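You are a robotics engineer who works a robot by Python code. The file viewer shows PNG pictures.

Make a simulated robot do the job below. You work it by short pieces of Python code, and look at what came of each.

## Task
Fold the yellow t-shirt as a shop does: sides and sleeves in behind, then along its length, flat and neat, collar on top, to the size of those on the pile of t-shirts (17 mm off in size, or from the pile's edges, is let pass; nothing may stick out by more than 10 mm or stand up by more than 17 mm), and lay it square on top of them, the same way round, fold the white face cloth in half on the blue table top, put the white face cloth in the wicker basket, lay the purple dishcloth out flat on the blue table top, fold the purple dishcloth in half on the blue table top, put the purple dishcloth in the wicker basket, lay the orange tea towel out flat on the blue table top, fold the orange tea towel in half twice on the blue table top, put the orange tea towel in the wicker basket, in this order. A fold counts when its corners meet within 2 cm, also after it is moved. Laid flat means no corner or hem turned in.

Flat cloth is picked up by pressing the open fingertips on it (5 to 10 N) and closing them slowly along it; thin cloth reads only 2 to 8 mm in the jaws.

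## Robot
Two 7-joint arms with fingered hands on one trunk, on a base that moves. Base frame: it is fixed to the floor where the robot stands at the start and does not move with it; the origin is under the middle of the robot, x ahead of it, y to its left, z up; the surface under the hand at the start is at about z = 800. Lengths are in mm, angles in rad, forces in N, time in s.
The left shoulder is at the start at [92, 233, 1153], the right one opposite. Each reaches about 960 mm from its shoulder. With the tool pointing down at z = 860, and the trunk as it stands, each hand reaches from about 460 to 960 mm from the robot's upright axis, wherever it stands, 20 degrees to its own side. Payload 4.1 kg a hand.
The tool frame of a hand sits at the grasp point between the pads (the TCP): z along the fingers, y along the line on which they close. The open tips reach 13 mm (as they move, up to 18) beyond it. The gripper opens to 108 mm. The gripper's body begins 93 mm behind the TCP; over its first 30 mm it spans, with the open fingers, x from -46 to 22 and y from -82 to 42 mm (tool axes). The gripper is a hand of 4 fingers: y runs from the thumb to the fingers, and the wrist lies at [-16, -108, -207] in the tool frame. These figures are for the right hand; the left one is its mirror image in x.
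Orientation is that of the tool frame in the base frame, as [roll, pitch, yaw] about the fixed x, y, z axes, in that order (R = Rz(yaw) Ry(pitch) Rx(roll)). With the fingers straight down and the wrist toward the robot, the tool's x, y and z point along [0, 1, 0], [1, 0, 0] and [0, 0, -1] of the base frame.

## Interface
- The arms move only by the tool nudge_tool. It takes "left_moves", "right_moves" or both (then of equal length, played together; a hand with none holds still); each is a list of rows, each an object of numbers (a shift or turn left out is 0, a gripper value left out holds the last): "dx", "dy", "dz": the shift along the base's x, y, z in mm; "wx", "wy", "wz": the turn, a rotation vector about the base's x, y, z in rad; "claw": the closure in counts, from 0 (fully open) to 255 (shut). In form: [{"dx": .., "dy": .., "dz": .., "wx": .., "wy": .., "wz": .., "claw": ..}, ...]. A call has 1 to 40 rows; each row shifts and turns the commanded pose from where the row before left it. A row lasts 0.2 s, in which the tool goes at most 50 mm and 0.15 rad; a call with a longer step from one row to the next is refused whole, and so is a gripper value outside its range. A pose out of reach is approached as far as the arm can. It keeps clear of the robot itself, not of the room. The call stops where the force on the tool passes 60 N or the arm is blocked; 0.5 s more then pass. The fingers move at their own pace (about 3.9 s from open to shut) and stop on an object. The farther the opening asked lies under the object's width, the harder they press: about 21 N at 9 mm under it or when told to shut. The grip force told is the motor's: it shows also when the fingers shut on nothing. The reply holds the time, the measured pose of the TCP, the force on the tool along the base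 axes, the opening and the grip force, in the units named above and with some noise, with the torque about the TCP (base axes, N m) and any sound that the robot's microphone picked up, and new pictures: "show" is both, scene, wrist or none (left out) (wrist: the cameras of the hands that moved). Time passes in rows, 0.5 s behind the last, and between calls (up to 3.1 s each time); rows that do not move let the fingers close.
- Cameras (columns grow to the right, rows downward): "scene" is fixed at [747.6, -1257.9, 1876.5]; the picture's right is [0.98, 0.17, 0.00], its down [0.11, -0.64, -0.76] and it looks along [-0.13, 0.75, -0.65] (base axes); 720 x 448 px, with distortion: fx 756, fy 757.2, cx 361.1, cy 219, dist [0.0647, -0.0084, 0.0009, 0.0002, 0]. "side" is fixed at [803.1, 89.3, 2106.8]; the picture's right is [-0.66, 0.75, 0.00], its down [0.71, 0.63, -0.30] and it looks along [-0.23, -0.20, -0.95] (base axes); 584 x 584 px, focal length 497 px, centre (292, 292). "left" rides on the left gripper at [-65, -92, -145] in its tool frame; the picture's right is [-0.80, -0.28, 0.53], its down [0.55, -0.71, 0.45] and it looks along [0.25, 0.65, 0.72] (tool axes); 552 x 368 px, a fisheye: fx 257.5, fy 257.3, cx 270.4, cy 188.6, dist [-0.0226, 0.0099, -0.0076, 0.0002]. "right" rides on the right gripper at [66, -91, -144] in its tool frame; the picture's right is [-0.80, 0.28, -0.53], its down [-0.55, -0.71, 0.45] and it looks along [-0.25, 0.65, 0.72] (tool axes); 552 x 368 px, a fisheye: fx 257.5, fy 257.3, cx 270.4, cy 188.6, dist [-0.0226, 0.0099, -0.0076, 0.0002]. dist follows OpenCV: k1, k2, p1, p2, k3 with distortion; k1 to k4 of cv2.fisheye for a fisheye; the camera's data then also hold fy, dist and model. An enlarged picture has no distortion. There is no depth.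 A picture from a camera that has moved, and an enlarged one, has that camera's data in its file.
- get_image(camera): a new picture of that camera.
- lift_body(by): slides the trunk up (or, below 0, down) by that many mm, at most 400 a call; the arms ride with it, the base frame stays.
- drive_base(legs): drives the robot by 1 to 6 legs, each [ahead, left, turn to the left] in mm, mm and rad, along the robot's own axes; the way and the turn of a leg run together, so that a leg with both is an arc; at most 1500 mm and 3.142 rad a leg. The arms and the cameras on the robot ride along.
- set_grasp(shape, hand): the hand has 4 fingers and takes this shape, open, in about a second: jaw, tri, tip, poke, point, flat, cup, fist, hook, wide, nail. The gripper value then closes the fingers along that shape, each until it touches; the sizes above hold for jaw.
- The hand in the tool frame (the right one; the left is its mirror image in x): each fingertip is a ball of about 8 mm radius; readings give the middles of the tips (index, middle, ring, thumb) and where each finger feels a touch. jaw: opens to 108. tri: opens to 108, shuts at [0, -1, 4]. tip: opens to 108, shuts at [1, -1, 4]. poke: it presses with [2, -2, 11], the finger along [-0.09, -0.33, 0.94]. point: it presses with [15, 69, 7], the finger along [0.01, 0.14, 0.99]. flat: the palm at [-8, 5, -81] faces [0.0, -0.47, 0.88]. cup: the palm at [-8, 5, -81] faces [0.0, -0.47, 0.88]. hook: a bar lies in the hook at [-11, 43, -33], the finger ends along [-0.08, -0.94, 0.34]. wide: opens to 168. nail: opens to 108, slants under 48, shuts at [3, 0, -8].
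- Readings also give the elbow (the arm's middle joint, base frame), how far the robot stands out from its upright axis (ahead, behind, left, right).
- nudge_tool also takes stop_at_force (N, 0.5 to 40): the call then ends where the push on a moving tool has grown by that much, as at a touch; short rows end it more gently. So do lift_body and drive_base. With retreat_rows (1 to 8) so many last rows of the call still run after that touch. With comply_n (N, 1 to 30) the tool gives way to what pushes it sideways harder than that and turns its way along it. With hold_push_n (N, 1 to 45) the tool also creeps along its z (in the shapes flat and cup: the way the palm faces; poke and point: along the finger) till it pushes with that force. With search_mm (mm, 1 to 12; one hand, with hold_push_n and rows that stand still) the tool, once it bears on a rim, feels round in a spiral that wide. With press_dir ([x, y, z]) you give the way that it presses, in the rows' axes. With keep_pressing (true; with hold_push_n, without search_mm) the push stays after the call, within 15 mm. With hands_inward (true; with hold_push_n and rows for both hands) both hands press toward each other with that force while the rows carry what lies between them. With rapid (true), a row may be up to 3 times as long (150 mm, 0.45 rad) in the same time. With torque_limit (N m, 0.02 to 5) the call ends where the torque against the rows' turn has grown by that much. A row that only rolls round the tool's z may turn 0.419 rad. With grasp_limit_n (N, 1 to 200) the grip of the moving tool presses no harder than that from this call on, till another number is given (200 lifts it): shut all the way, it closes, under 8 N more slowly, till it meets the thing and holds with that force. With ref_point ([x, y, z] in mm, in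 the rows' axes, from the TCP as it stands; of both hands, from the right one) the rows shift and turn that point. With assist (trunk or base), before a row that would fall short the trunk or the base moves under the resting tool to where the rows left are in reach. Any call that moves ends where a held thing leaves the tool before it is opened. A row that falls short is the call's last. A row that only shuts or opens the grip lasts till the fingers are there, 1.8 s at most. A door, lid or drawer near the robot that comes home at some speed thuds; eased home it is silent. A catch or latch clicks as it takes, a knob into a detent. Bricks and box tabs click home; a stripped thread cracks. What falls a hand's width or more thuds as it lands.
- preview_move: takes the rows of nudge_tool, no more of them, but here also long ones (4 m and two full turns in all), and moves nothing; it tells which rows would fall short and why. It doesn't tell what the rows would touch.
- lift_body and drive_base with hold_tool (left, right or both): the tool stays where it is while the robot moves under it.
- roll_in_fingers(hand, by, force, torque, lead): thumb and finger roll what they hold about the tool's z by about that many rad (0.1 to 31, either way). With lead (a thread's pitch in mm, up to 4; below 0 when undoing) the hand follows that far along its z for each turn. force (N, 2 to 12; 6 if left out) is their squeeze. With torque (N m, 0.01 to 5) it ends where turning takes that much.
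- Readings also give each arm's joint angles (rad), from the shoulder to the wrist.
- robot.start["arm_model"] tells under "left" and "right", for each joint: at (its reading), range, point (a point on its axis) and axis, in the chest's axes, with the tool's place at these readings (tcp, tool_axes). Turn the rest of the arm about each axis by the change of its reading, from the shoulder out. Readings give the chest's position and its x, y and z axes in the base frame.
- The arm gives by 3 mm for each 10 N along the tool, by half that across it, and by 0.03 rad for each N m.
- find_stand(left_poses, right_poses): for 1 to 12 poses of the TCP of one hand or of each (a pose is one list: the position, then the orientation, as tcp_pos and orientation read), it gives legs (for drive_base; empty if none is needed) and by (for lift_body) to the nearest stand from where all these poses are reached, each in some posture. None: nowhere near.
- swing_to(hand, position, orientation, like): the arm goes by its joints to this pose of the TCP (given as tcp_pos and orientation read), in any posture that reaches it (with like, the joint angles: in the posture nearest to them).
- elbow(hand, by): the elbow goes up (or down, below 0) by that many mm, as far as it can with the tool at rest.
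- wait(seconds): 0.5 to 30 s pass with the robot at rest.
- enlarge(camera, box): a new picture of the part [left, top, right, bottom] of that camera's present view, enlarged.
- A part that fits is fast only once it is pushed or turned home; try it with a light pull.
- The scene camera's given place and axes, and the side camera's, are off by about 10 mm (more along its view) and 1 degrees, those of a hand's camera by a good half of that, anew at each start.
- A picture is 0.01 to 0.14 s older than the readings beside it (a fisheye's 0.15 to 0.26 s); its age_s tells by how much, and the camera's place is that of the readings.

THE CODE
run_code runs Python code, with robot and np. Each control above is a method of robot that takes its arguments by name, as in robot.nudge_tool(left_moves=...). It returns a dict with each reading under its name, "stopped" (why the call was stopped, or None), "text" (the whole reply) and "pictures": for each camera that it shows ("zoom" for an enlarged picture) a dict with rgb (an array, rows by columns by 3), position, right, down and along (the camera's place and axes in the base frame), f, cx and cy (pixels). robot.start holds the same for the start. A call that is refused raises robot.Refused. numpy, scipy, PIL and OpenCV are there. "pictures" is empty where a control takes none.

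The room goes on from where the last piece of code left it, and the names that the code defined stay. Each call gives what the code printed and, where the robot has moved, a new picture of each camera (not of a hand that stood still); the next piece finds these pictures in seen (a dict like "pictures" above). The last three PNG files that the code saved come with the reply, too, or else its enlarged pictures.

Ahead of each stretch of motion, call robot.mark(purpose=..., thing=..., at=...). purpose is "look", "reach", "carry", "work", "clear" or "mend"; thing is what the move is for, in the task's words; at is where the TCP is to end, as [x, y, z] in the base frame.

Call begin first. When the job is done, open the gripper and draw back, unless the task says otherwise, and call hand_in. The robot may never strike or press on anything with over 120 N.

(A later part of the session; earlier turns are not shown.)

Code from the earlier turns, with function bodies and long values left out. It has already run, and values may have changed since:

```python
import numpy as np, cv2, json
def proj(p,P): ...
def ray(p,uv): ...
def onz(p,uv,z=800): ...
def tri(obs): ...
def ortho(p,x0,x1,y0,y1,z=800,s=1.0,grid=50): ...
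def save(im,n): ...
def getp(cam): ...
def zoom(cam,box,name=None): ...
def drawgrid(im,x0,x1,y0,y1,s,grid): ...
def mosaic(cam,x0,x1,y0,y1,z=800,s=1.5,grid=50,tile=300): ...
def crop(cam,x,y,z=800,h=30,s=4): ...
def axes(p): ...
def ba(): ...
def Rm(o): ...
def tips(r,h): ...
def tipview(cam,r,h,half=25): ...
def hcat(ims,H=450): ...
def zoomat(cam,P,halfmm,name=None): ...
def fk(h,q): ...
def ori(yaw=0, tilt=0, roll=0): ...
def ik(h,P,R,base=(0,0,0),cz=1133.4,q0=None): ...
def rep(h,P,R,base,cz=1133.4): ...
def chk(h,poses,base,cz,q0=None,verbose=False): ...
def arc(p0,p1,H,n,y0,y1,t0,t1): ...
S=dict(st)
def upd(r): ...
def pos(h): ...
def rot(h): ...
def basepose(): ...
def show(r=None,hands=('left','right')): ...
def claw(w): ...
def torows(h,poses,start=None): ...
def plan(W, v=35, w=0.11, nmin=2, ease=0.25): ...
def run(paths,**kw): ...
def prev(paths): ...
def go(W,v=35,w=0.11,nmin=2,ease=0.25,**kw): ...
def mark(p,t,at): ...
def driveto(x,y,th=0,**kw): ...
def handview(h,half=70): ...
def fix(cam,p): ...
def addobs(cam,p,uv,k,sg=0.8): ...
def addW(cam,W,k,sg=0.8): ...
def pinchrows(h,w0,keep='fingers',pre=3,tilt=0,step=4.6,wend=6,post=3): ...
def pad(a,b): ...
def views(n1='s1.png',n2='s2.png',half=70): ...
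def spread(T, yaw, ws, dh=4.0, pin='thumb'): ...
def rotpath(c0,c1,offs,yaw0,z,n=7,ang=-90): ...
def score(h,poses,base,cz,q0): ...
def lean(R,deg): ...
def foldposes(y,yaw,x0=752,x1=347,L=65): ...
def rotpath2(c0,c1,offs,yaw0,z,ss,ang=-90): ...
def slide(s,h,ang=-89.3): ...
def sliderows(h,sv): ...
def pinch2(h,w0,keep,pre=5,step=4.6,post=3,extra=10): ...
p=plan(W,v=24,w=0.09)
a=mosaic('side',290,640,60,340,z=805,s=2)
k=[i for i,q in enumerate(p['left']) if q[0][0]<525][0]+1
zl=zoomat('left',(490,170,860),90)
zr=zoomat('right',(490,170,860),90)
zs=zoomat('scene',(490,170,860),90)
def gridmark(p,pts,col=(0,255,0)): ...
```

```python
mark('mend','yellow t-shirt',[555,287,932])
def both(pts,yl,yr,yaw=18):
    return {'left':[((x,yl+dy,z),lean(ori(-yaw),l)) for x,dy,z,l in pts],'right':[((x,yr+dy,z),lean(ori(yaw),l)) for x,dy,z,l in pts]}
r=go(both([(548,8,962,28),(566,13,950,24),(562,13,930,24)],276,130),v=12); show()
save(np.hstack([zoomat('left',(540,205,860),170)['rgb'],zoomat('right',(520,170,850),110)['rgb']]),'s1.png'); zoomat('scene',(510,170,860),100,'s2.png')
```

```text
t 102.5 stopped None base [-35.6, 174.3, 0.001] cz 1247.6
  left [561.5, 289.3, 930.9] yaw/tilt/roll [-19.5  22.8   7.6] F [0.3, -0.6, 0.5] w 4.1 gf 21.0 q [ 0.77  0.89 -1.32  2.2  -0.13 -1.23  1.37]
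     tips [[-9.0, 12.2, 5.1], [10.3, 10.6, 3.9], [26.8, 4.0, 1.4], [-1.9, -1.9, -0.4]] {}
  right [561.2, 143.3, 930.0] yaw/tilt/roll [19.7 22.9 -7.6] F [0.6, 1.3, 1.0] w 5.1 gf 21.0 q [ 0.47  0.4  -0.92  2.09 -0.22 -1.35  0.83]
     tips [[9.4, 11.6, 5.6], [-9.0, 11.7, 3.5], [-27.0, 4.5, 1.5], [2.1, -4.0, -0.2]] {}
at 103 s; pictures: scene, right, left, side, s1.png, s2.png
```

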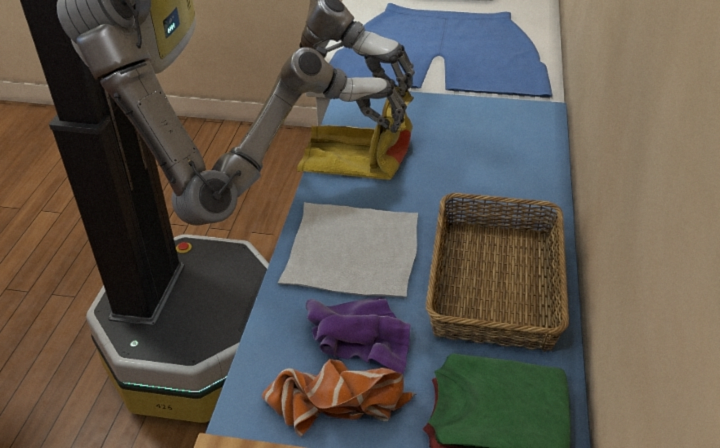

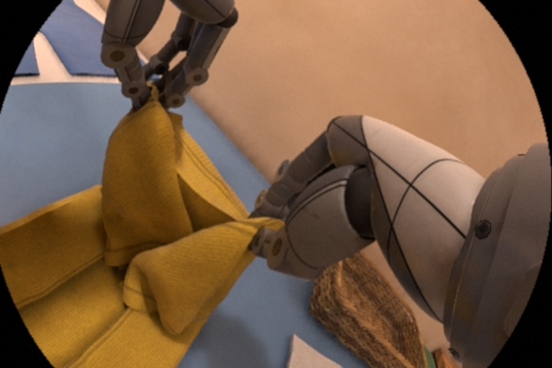

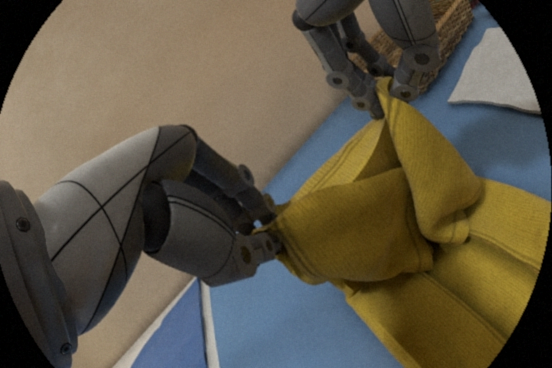

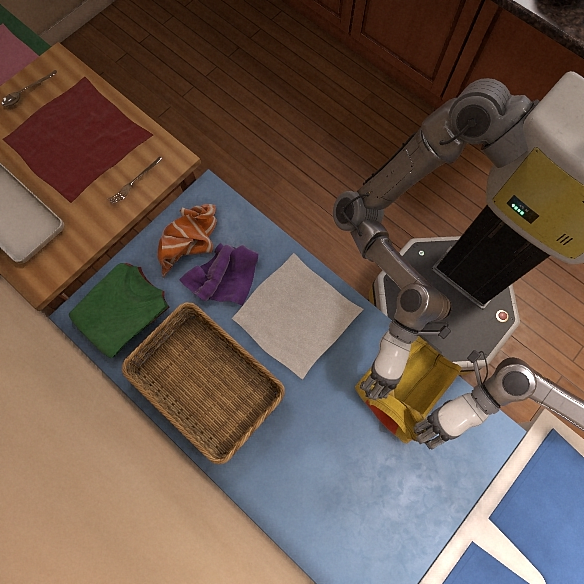

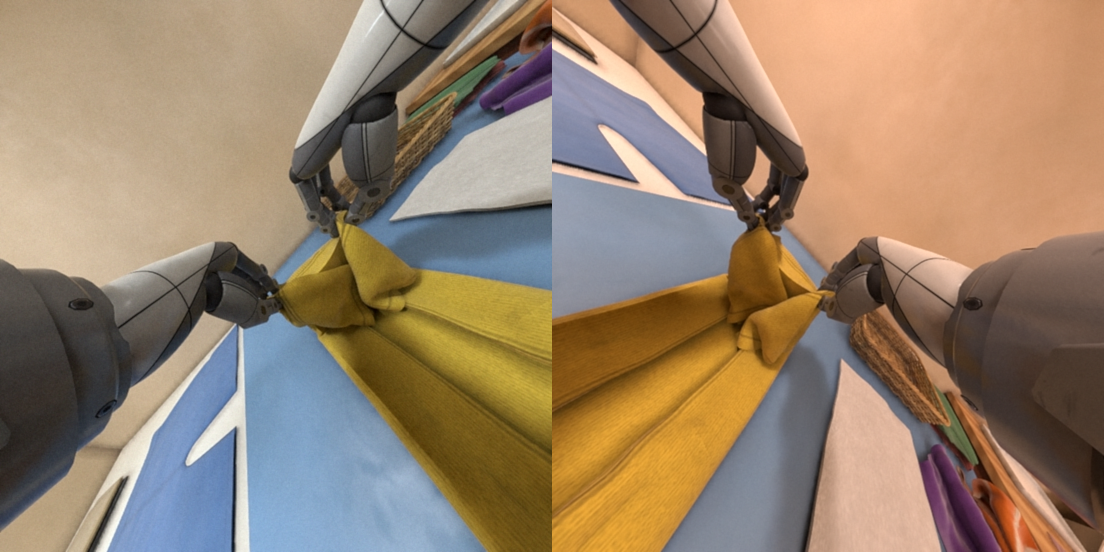

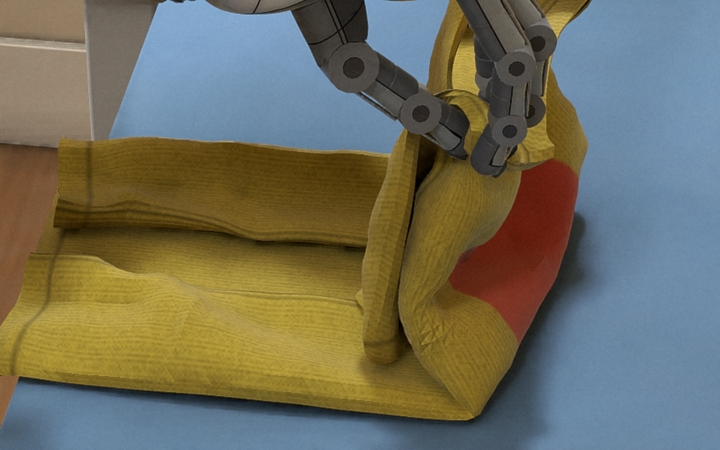

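```python
mark('work','yellow t-shirt',[405,275,842])
r=go(both([(515,9,932,34),(455,3,900,48),(408,0,848,58)],275,130),v=20,w=0.09); show()
save(np.hstack([mosaic('side',290,640,60,340,z=812,s=2),mosaic('scene',290,640,60,340,z=812,s=2)]),'s3.png')
save(np.hstack([zoomat('left',(440,205,820),170)['rgb'],zoomat('right',(440,205,820),170)['rgb']]),'s1.png'); zoomat('scene',(450,170,820),110,'s2.png')
```

```text
t 105.7 stopped None base [-35.6, 174.3, 0.001] cz 1248.0
  left [408.3, 274.7, 848.1] yaw/tilt/roll [-31.4  53.7  26.5] F [1.9, 1.3, 1.0] w 4.8 gf 20.9 q [ 0.36  0.74 -1.59  1.92 -1.35 -1.41  1.7 ]
     tips [[-9.0, 12.2, 5.1], [10.3, 10.6, 3.9], [26.8, 4.0, 1.4], [-1.9, -1.9, -0.4]] {}
  right [407.7, 129.9, 847.8] yaw/tilt/roll [ 31.5  54.  -26.2] F [-0.7, 2.4, 0.7] w 2.7 gf 20.7 q [ 0.03  0.52 -1.18  1.86 -1.54 -1.03  1.57]
     tips [[9.4, 11.6, 5.6], [-10.2, 10.6, 4.8], [-27.0, 2.6, -0.4], [2.2, -2.6, 1.2]] {}
at 106 s; pictures: scene, right, left, side, s3.png, s1.png, s2.png
```

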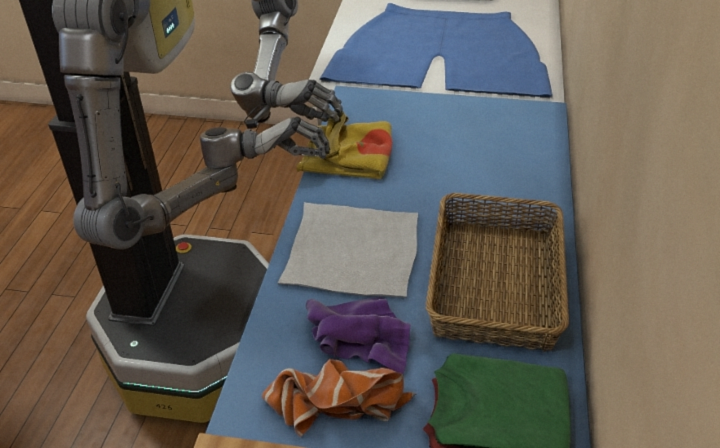

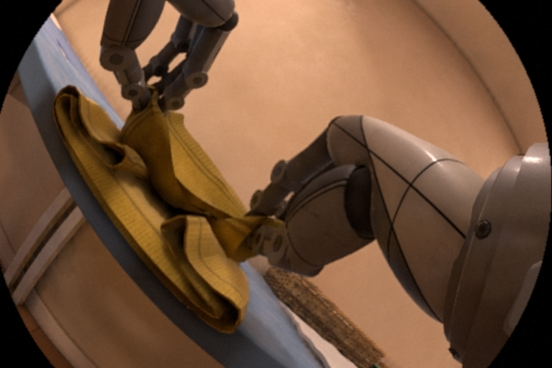

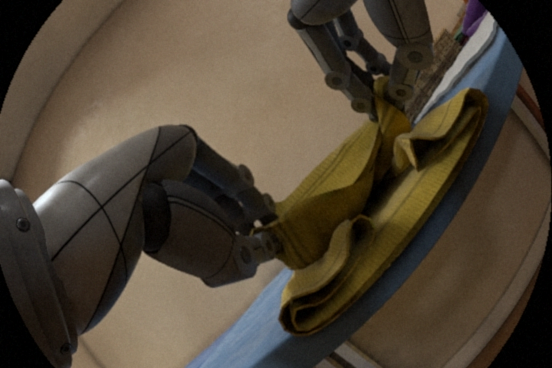

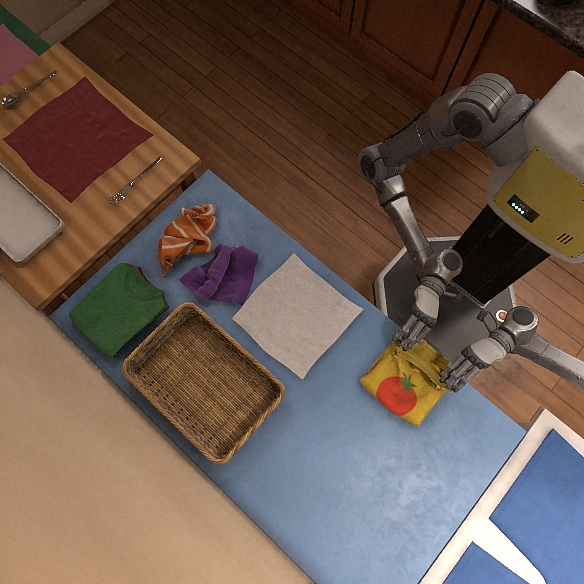

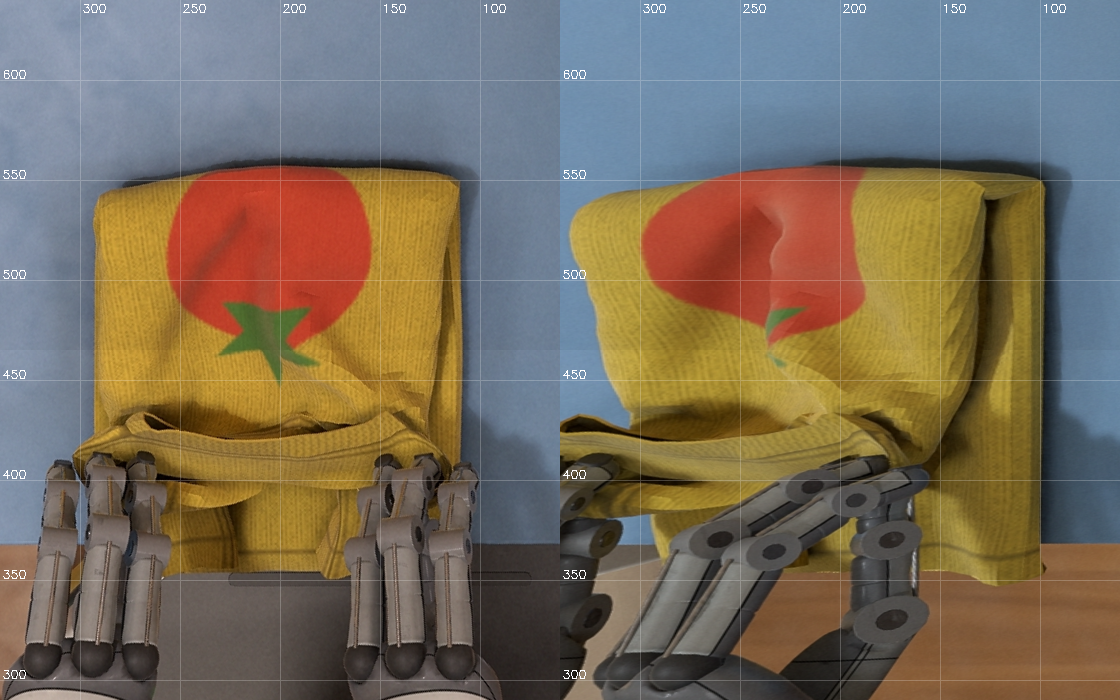

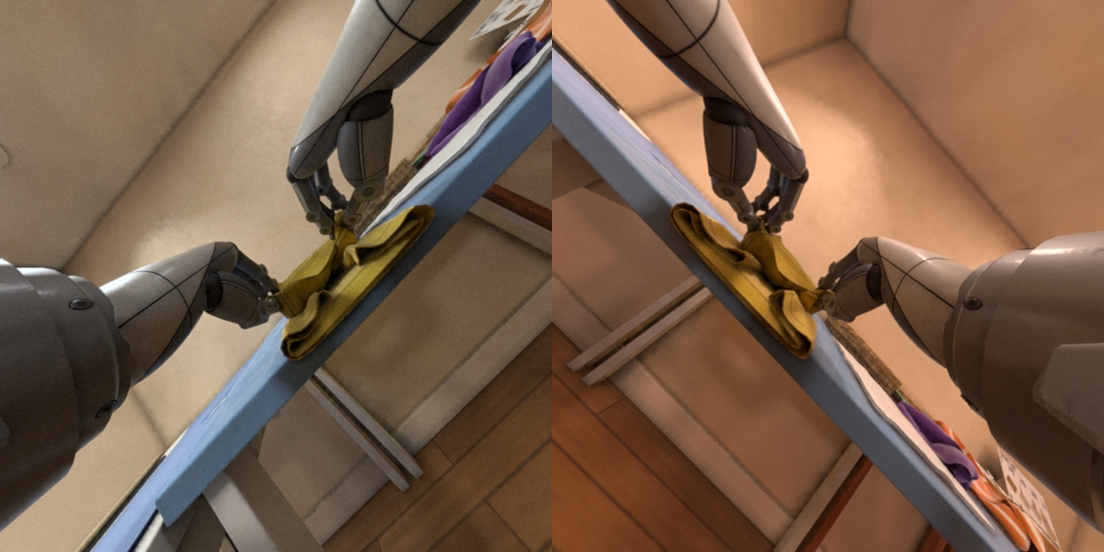

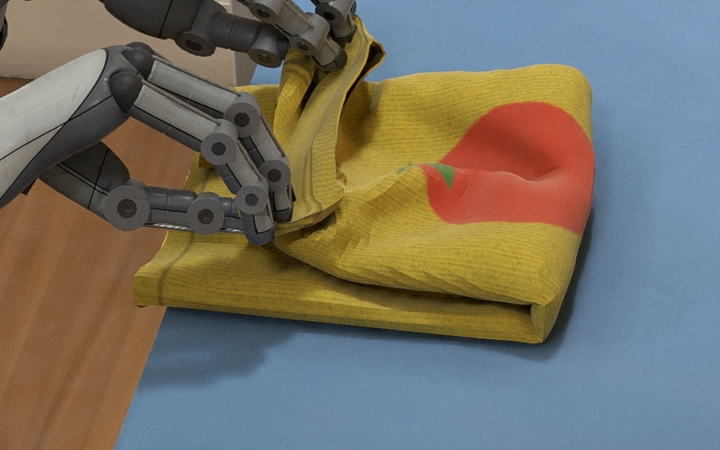

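```python
mark('work','yellow t-shirt',[404,272,838])
r=go(both([(404,-2,839,58)],275,129),v=6)
def thumbpose(h,T,R,w):  # TCP pose that puts the thumb's middle at T
    return (np.array(T,float)-R@[0,-(w/2+8),3],R,claw(w))
mark('clear','yellow t-shirt',[410,272,856])
W={}
for h,s,y in(('left',-1,273),('right',1,127)):
    T=tips(S,h)[3]
    W[h]=[thumbpose(h,T+[-4,0,0],lean(ori(18*s),57),12),thumbpose(h,T+[-16,0,2],lean(ori(18*s),48),30),thumbpose(h,T+[-24,0,6],lean(ori(18*s),33),52),thumbpose(h,T+[-22,0,8],lean(ori(18*s),24),62)]
p=plan(W,v=7,w=0.07); print(len(p['left'])); r=run(p); show()
save(np.hstack([mosaic('side',290,640,60,340,z=820,s=2),mosaic('scene',290,640,60,340,z=820,s=2)]),'s3.png')
save(np.hstack([zoomat('left',(420,205,830),70)['rgb'],zoomat('right',(420,205,830),70)['rgb']]),'s1.png'); zoomat('scene',(450,170,820),110,'s2.png')
```

```text
14
t 110.8 stopped None base [-35.6, 174.3, 0.001] cz 1248.2
  left [413.3, 260.4, 862.9] yaw/tilt/roll [-19.7  23.    7.6] F [0.2, 1.0, 0.3] w 61.9 gf 0.0 q [ 0.46  0.76 -1.47  2.31 -0.55 -1.42  1.36]
     tips [[-8.9, 38.5, 3.3], [9.0, 37.7, 4.5], [27.6, 38.3, 0.1], [4.4, -38.5, 2.8]] {}
  right [414.3, 140.4, 861.9] yaw/tilt/roll [19.4 22.4 -7.9] F [1.1, -1.0, -0.9] w 59.8 gf 0.0 q [ 0.09  0.38 -1.09  2.22 -0.6  -1.3   0.84]
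     tips [[7.7, 38.3, 4.3], [-8.6, 37.6, 4.3], [-26.8, 39.4, -0.9], [-4.1, -38.6, 3.8]] {}
at 111 s; pictures: scene, right, left, side, s3.png, s1.png, s2.png
```

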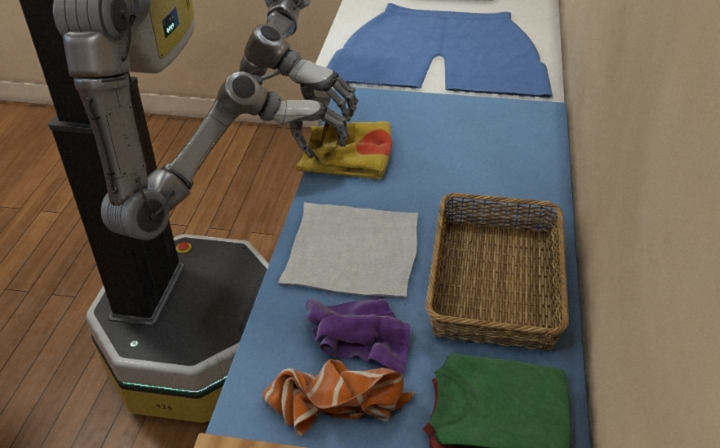

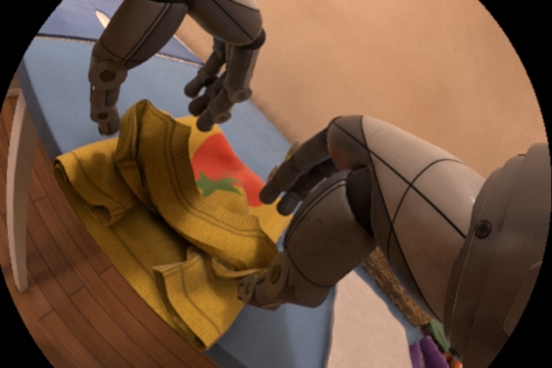

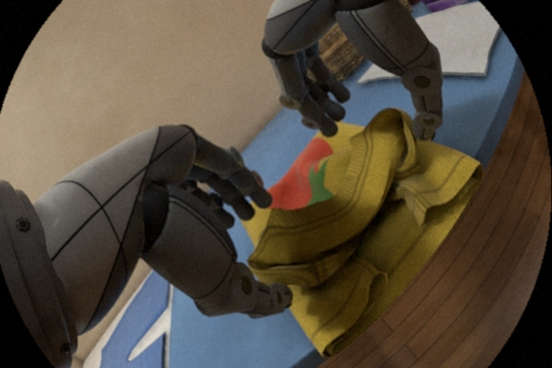

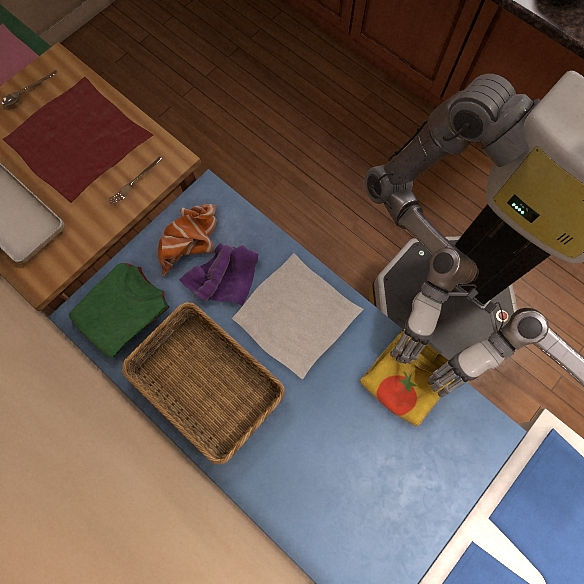

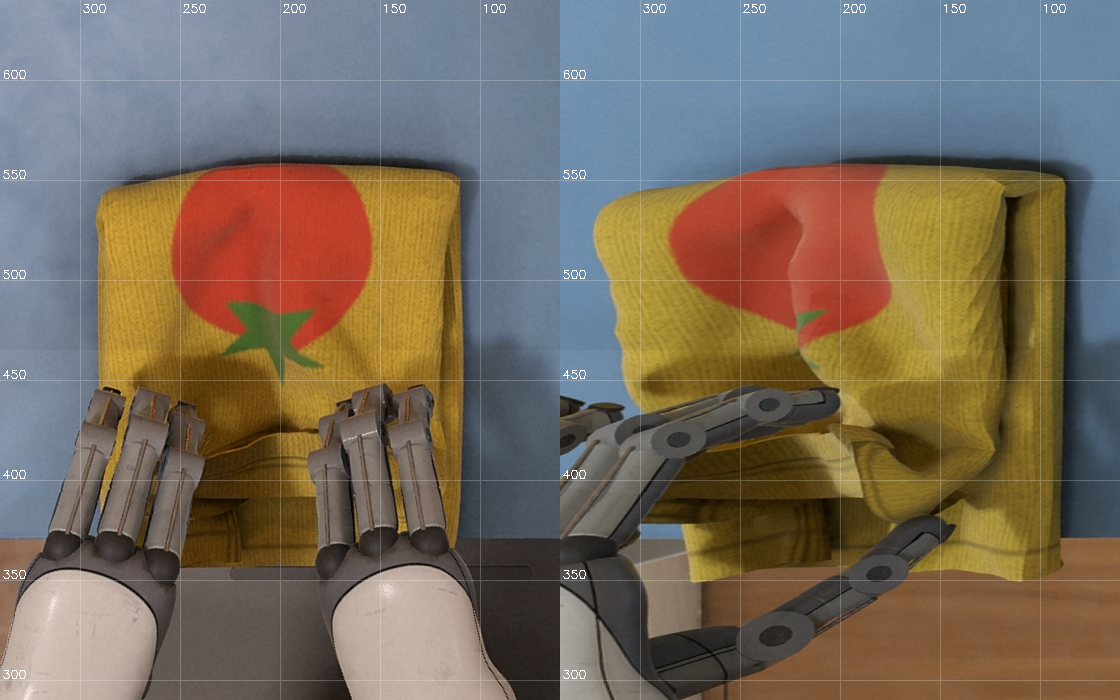

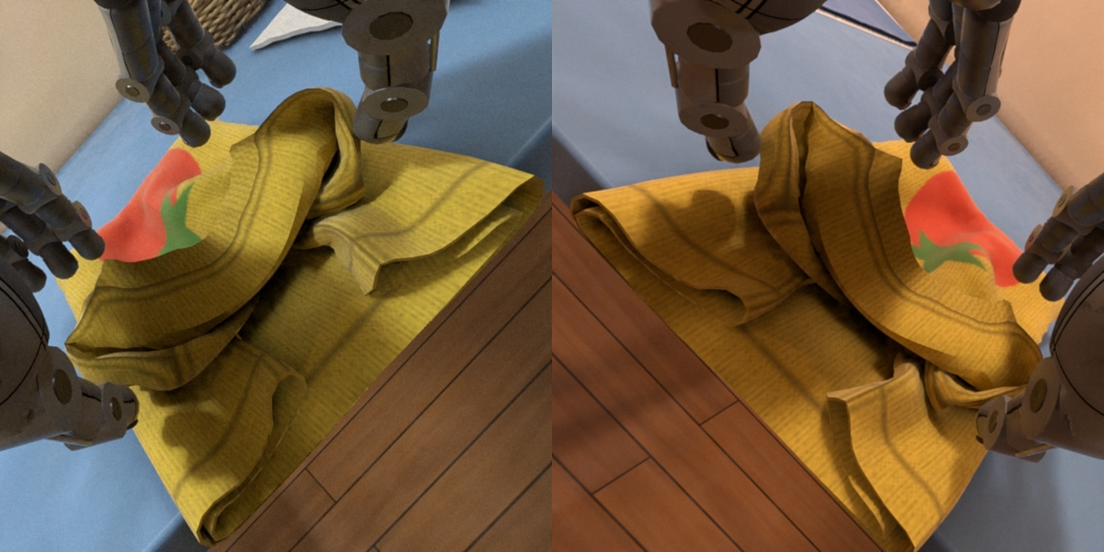

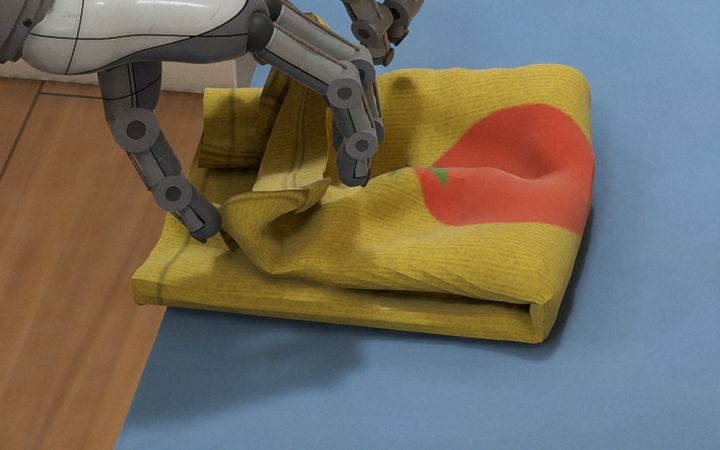

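```python
def fingerpose(T,R,w): return (np.array(T,float)-R@[0,(w/2+8),4],R,claw(w))
W={}
for h,s,y in(('left',-1,256),('right',1,148)):
    W[h]=[fingerpose((x,y,z),lean(ori(18*s),l),w) for x,z,l,w in[(446,856,12,62),(420,851,10,62),(388,844,12,62),(358,836,22,62),(332,833,34,62),(312,838,44,62)]]
p=plan(W,v=10,w=0.07); prev(p)
```

```text
rows 24 every row is in reach
left fingertips at the last pose, as now bent (base frame): [[309.0, 247.0, 835.0], [313.0, 264.0, 839.0], [315.0, 282.0, 847.0], [259.0, 283.0, 788.0]]
right fingertips at the last pose, as now bent (base frame): [[309.0, 155.0, 836.0], [313.0, 139.0, 839.0], [315.0, 122.0, 847.0], [259.0, 120.0, 788.0]]
at 111 s; pictures: scene, side
```

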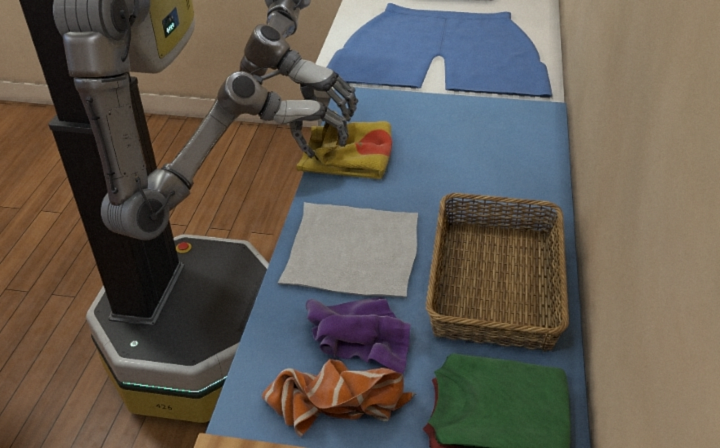

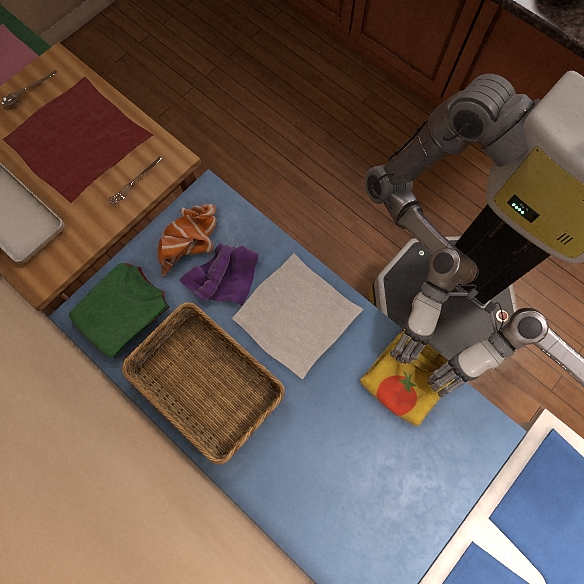

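```python
mark('work','yellow t-shirt',p['left'][-1][0])
k=[i for i,q in enumerate(p['left']) if (q[0]+q[1]@[0,39,4])[0]<368][0]+1
r=run({h:v[:k] for h,v in p.items()}); show()
def pk(n='s3.png',z=820):
    save(np.hstack([mosaic('side',280,600,70,330,z=z,s=2.2),mosaic('scene',280,600,70,330,z=z,s=2.2)]),n)
    save(np.hstack([zoomat('left',(380,205,820),70)['rgb'],zoomat('right',(380,205,820),70)['rgb']]),'s1.png'); zoomat('scene',(430,170,820),100,'s2.png')
pk()
```

```text
t 114.7 stopped None base [-35.6, 174.3, 0.001] cz 1248.1
  left [326.7, 267.1, 828.5] yaw/tilt/roll [-18.8  19.1   6.5] F [0.7, 1.2, 0.5] w 61.9 gf 0.1 q [ 0.33  0.75 -1.6   2.34 -0.7  -1.49  1.39]
     tips [[-8.9, 38.5, 3.3], [9.0, 37.7, 4.5], [27.6, 38.3, 0.1], [4.4, -38.5, 2.8]] {}
  right [327.0, 135.6, 828.5] yaw/tilt/roll [18.8 19.1 -6.5] F [0.9, -0.2, -0.2] w 59.8 gf 0.1 q [-0.08  0.42 -1.21  2.26 -0.76 -1.29  0.9 ]
     tips [[7.7, 38.3, 4.3], [-8.6, 37.6, 4.3], [-26.8, 39.4, -0.9], [-4.1, -38.6, 3.8]] {}
at 115 s; pictures: scene, right, left, side, s3.png, s1.png, s2.png
```

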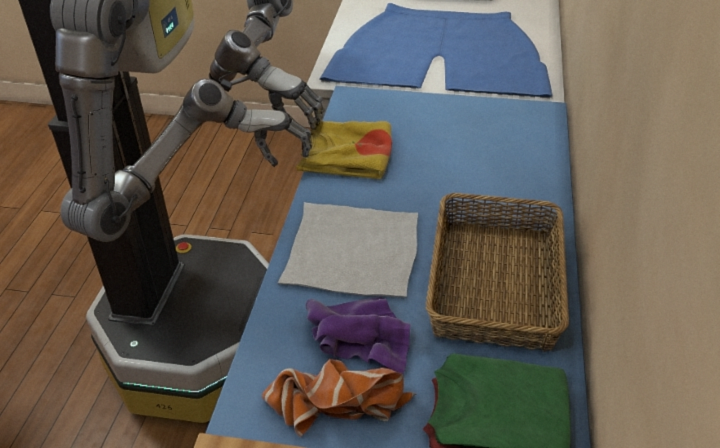

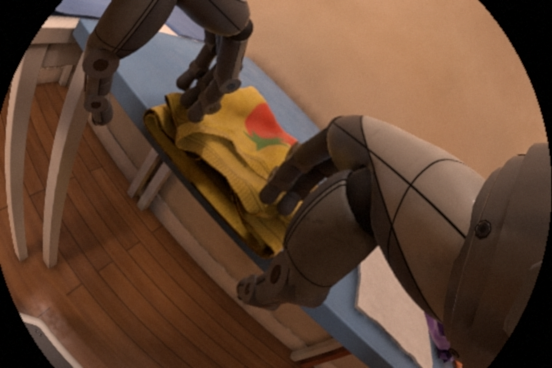

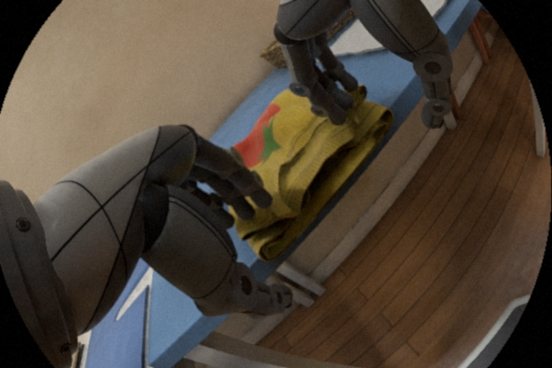

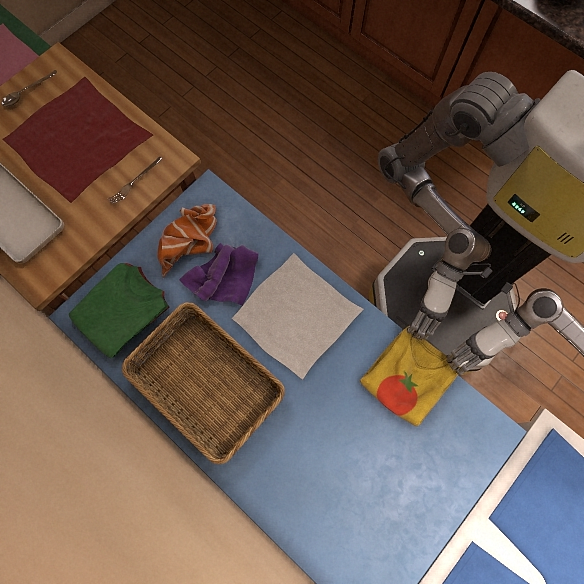

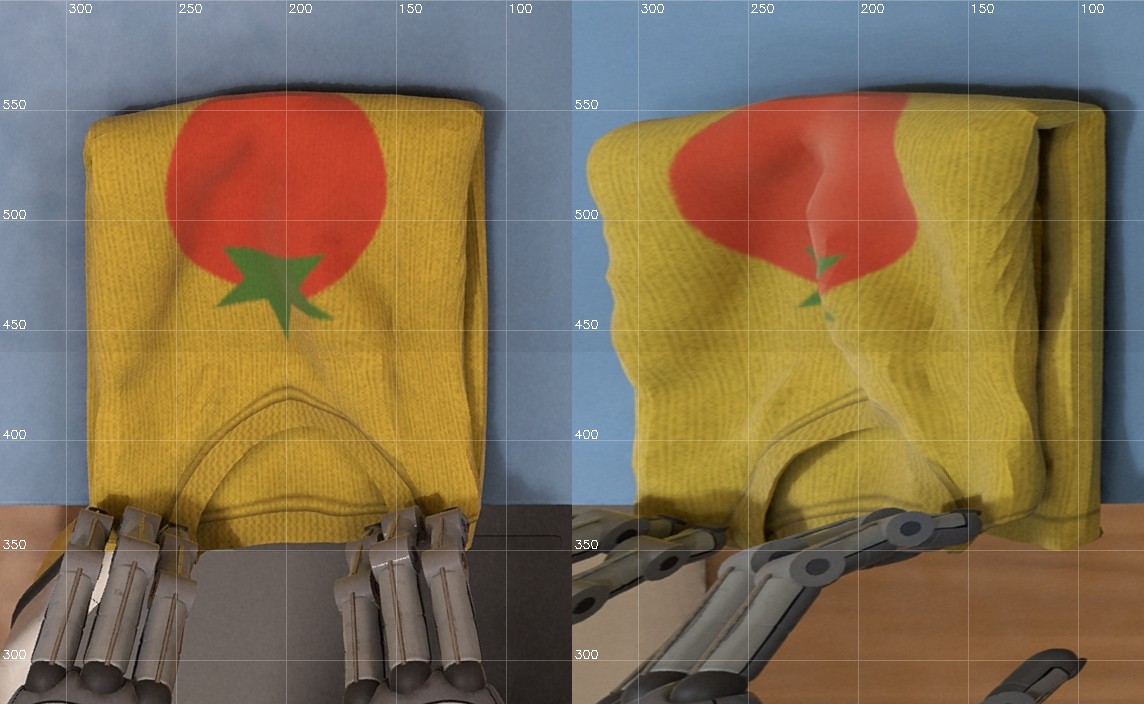

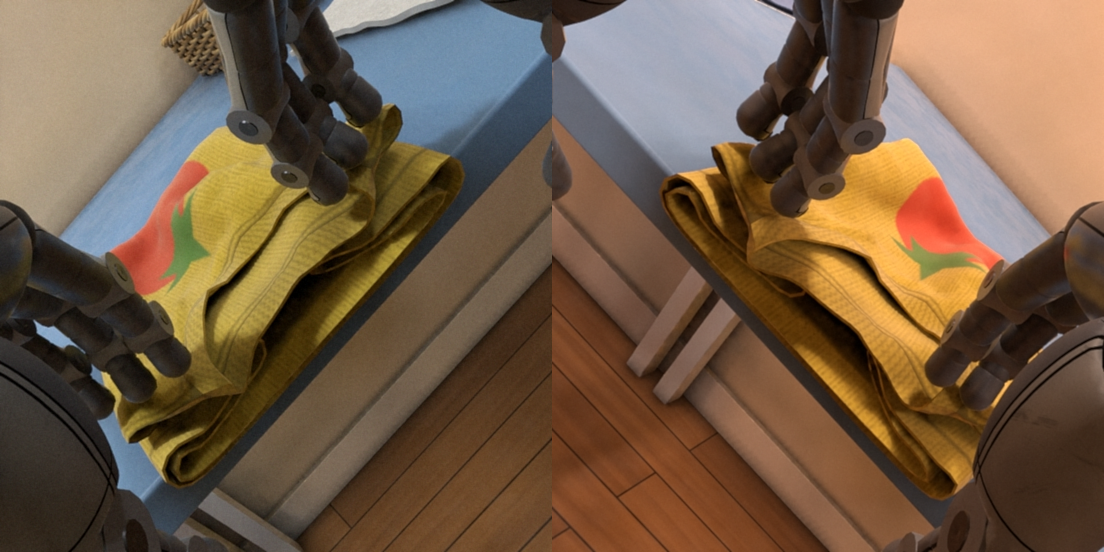

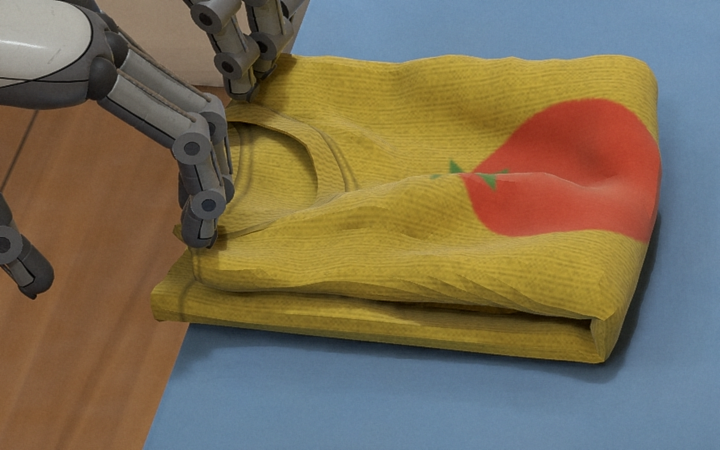

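```python
mark('work','yellow t-shirt',[350,270,812])
W={}
for h,s,y in(('left',-1,260),('right',1,143)):
    W[h]=[fingerpose((x,y,z),ori(18*s,t),w) for x,z,t,w in[(378,850,18,55),(402,848,16,50),(408,824,16,50)]]
r=go(W,v=10,w=0.07)
r=upd(robot.nudge_tool(left_moves=[{'dz':0}]*5,right_moves=[{'dz':0}]*5,hold_push_n=3.5,press_dir=[0,0,-1])); show(); print(tips(S,'left').round(),tips(S,'right').round())
rows=[{'dx':-d} for d in(1.5,3.5,5,5,5,3.5,1.5)]
r=upd(robot.nudge_tool(left_moves=rows,right_moves=rows,hold_push_n=3.5,press_dir=[0,0,-1])); show(); print(tips(S,'left').round(),tips(S,'right').round())
pk()
```

```text
t 118.4 stopped None base [-35.6, 174.3, 0.001] cz 1247.9
  left [376.2, 271.0, 816.6] yaw/tilt/roll [-18.3  15.7  -0. ] F [-0.8, 0.8, 1.6] w 49.6 gf 0.0 q [ 0.4   0.83 -1.5   2.3  -0.48 -1.28  1.47]
     tips [[-9.3, 32.6, 3.9], [10.8, 33.3, 3.9], [27.7, 32.8, -0.5], [3.0, -33.3, 3.8]] {}
  right [376.4, 132.9, 814.1] yaw/tilt/roll [18.1 16.3  0.2] F [1.4, -1.9, 2.0] w 50.0 gf 0.0 q [ 0.01  0.46 -1.09  2.23 -0.5  -1.2   0.92]
     tips [[9.0, 32.1, 3.8], [-10.9, 33.4, 5.2], [-27.6, 33.2, 0.3], [-3.6, -32.7, 3.3]] {}
[[404. 252. 822.]
 [411. 271. 822.]
 [415. 287. 826.]
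 [348. 284. 804.]] [[404. 151. 819.]
 [412. 133. 818.]
 [415. 117. 823.]
 [349. 120. 802.]]
t 120.3 stopped None base [-35.6, 174.3, 0.001] cz 1247.9
  left [352.2, 270.3, 812.8] yaw/tilt/roll [-18.3  15.8  -0. ] F [0.2, 1.2, 2.3] w 49.6 gf 0.1 q [ 0.35  0.83 -1.52  2.32 -0.55 -1.3   1.47]
     tips [[-9.3, 32.6, 3.9], [10.8, 33.3, 3.9], [27.7, 32.8, -0.5], [3.0, -33.3, 3.8]] {}
  right [351.4, 132.7, 812.5] yaw/tilt/roll [18.2 16.3  0.2] F [1.8, 0.1, 2.6] w 50.0 gf 0.0 q [-0.05  0.46 -1.12  2.25 -0.56 -1.19  0.92]
     tips [[9.0, 32.1, 3.8], [-9.6, 33.4, 4.6], [-27.6, 33.2, 0.3], [-3.6, -32.7, 3.3]] {}
[[380. 251. 818.]
 [387. 270. 818.]
 [391. 287. 822.]
 [324. 283. 800.]] [[379. 151. 818.]
 [386. 134. 817.]
 [390. 116. 821.]
 [324. 120. 800.]]
at 121 s; pictures: scene, right, left, side, s3.png, s1.png, s2.png
```

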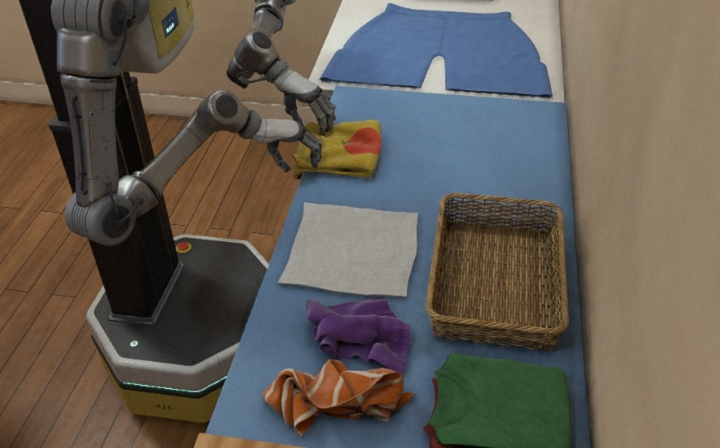

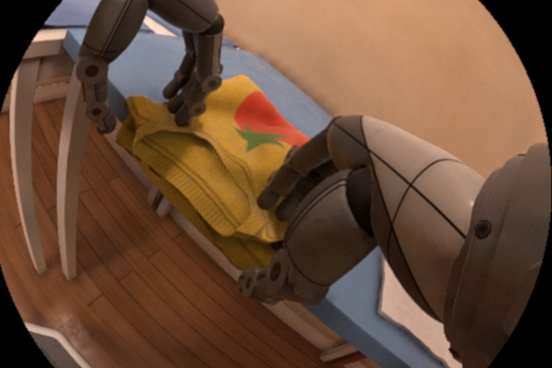

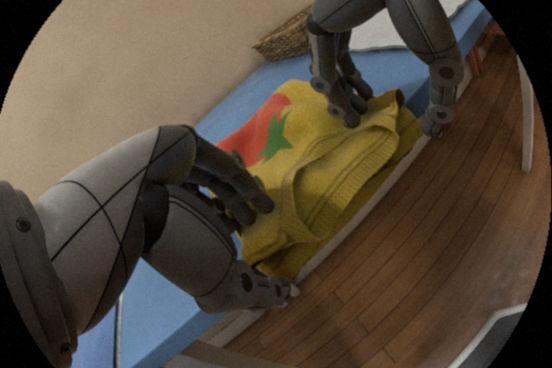

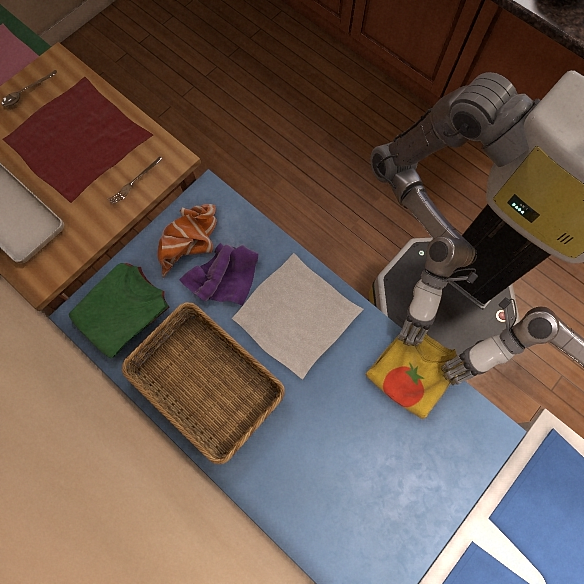

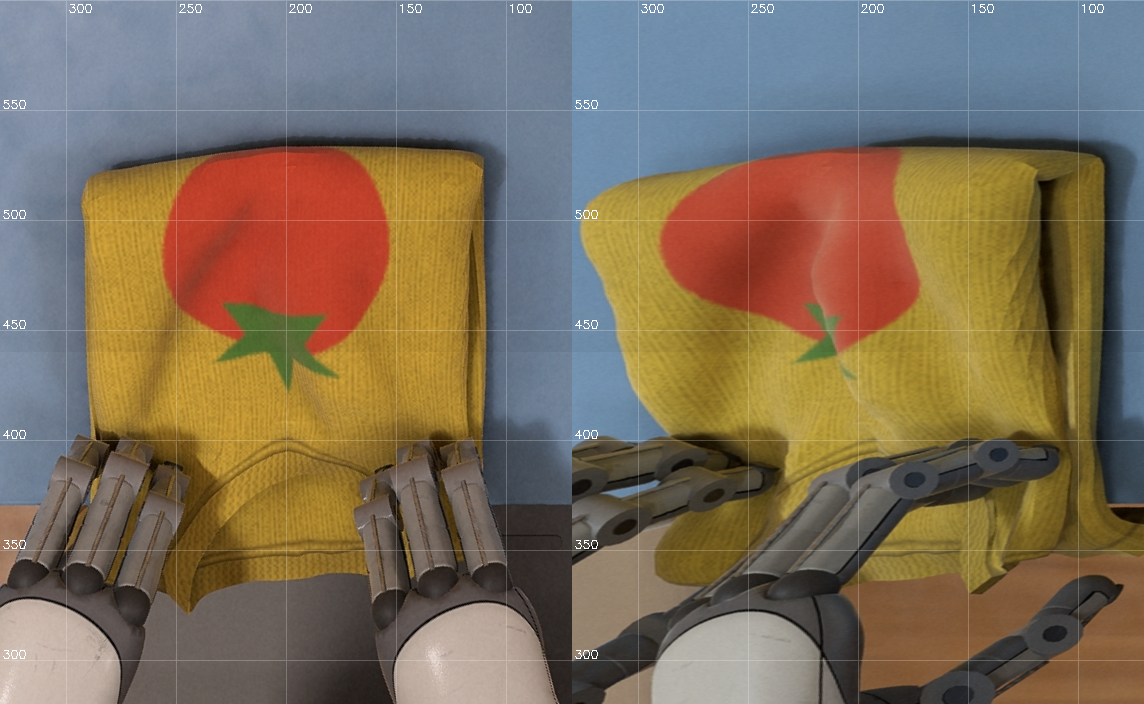

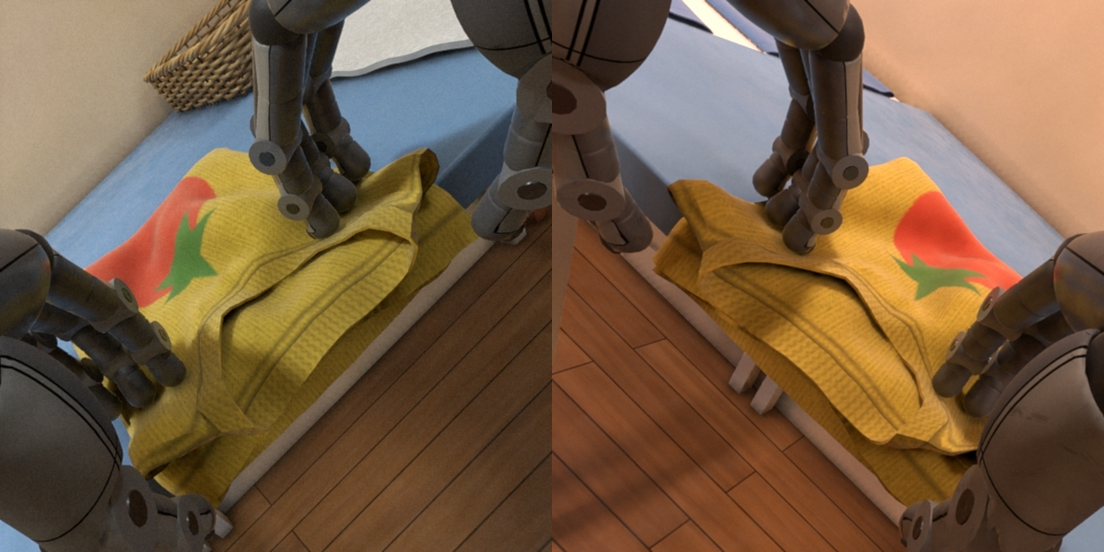

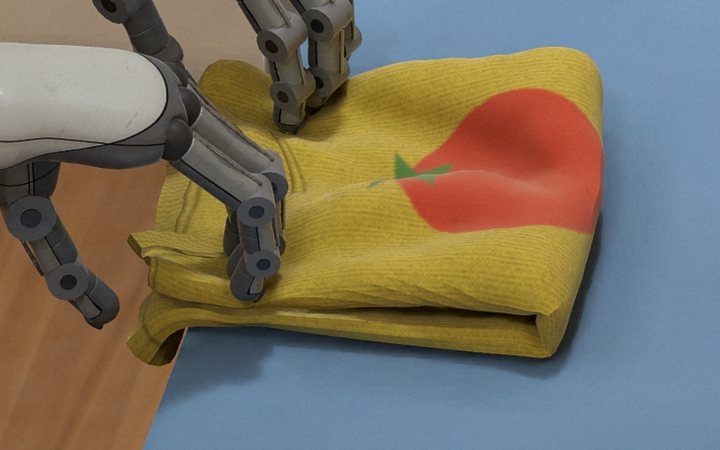

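```python
zs=zoomat('scene',(430,170,820),100)
def ony(p,uv,y):
    d=ray(p,uv);o=np.array(p['position']);return o+d*(y-o[1])/d[1]
for uv in[(148,365),(128,345),(168,362),(130,240),(148,262),(545,357),(555,310)]: print(uv,ony(zs,uv,115).round(1),ony(zs,uv,140).round(1))
zl=zoomat('left',(380,205,820),70); zr=zoomat('right',(380,205,820),70)
def onx(p,uv,x):
    d=ray(p,uv);o=np.array(p['position']);return o+d*(x-o[0])/d[0]
print('slab',onx(zl,(550,105),364).round(1),onx(zl,(548,55),364).round(1),onx(zr,(0,130),364).round(1))
print('hem L',tri([(zl,(222,503)),(zr,(104,272))]),'hem R',tri([(zl,(475,235)),(zr,(368,500))]))
```

```text
(148, 365) [343.8 115.  774.7] [336.4 140.  754.8]
(128, 345) [335.4 115.  784.8] [327.9 140.  765.2]
(168, 362) [353.1 115.  777.4] [345.9 140.  757.6]
(130, 240) [340.6 115.  842.3] [333.2 140.  823.7]
(148, 262) [347.8 115.  831.4] [340.5 140.  812.6]
(545, 357) [521.9 115.  799.7] [517.8 140.  780.3]
(555, 310) [526.3 115.  825.5] [522.3 140.  806.6]
slab [364.   31.5 783.7] [364.   28.  806.6] [364.  390.2 771.3]
hem L (array([334.92072513, 277.02516159, 782.60469219]), [np.float64(0.513017186328979), np.float64(0.5130171863291727)]) hem R (array([332.06393425, 126.72002095, 795.6466998 ]), [np.float64(2.4296671356426063), np.float64(2.4296671356427204)])
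at 122 s; pictures: 554_zoom.png, 556_zoom.png, 558_zoom.png
```

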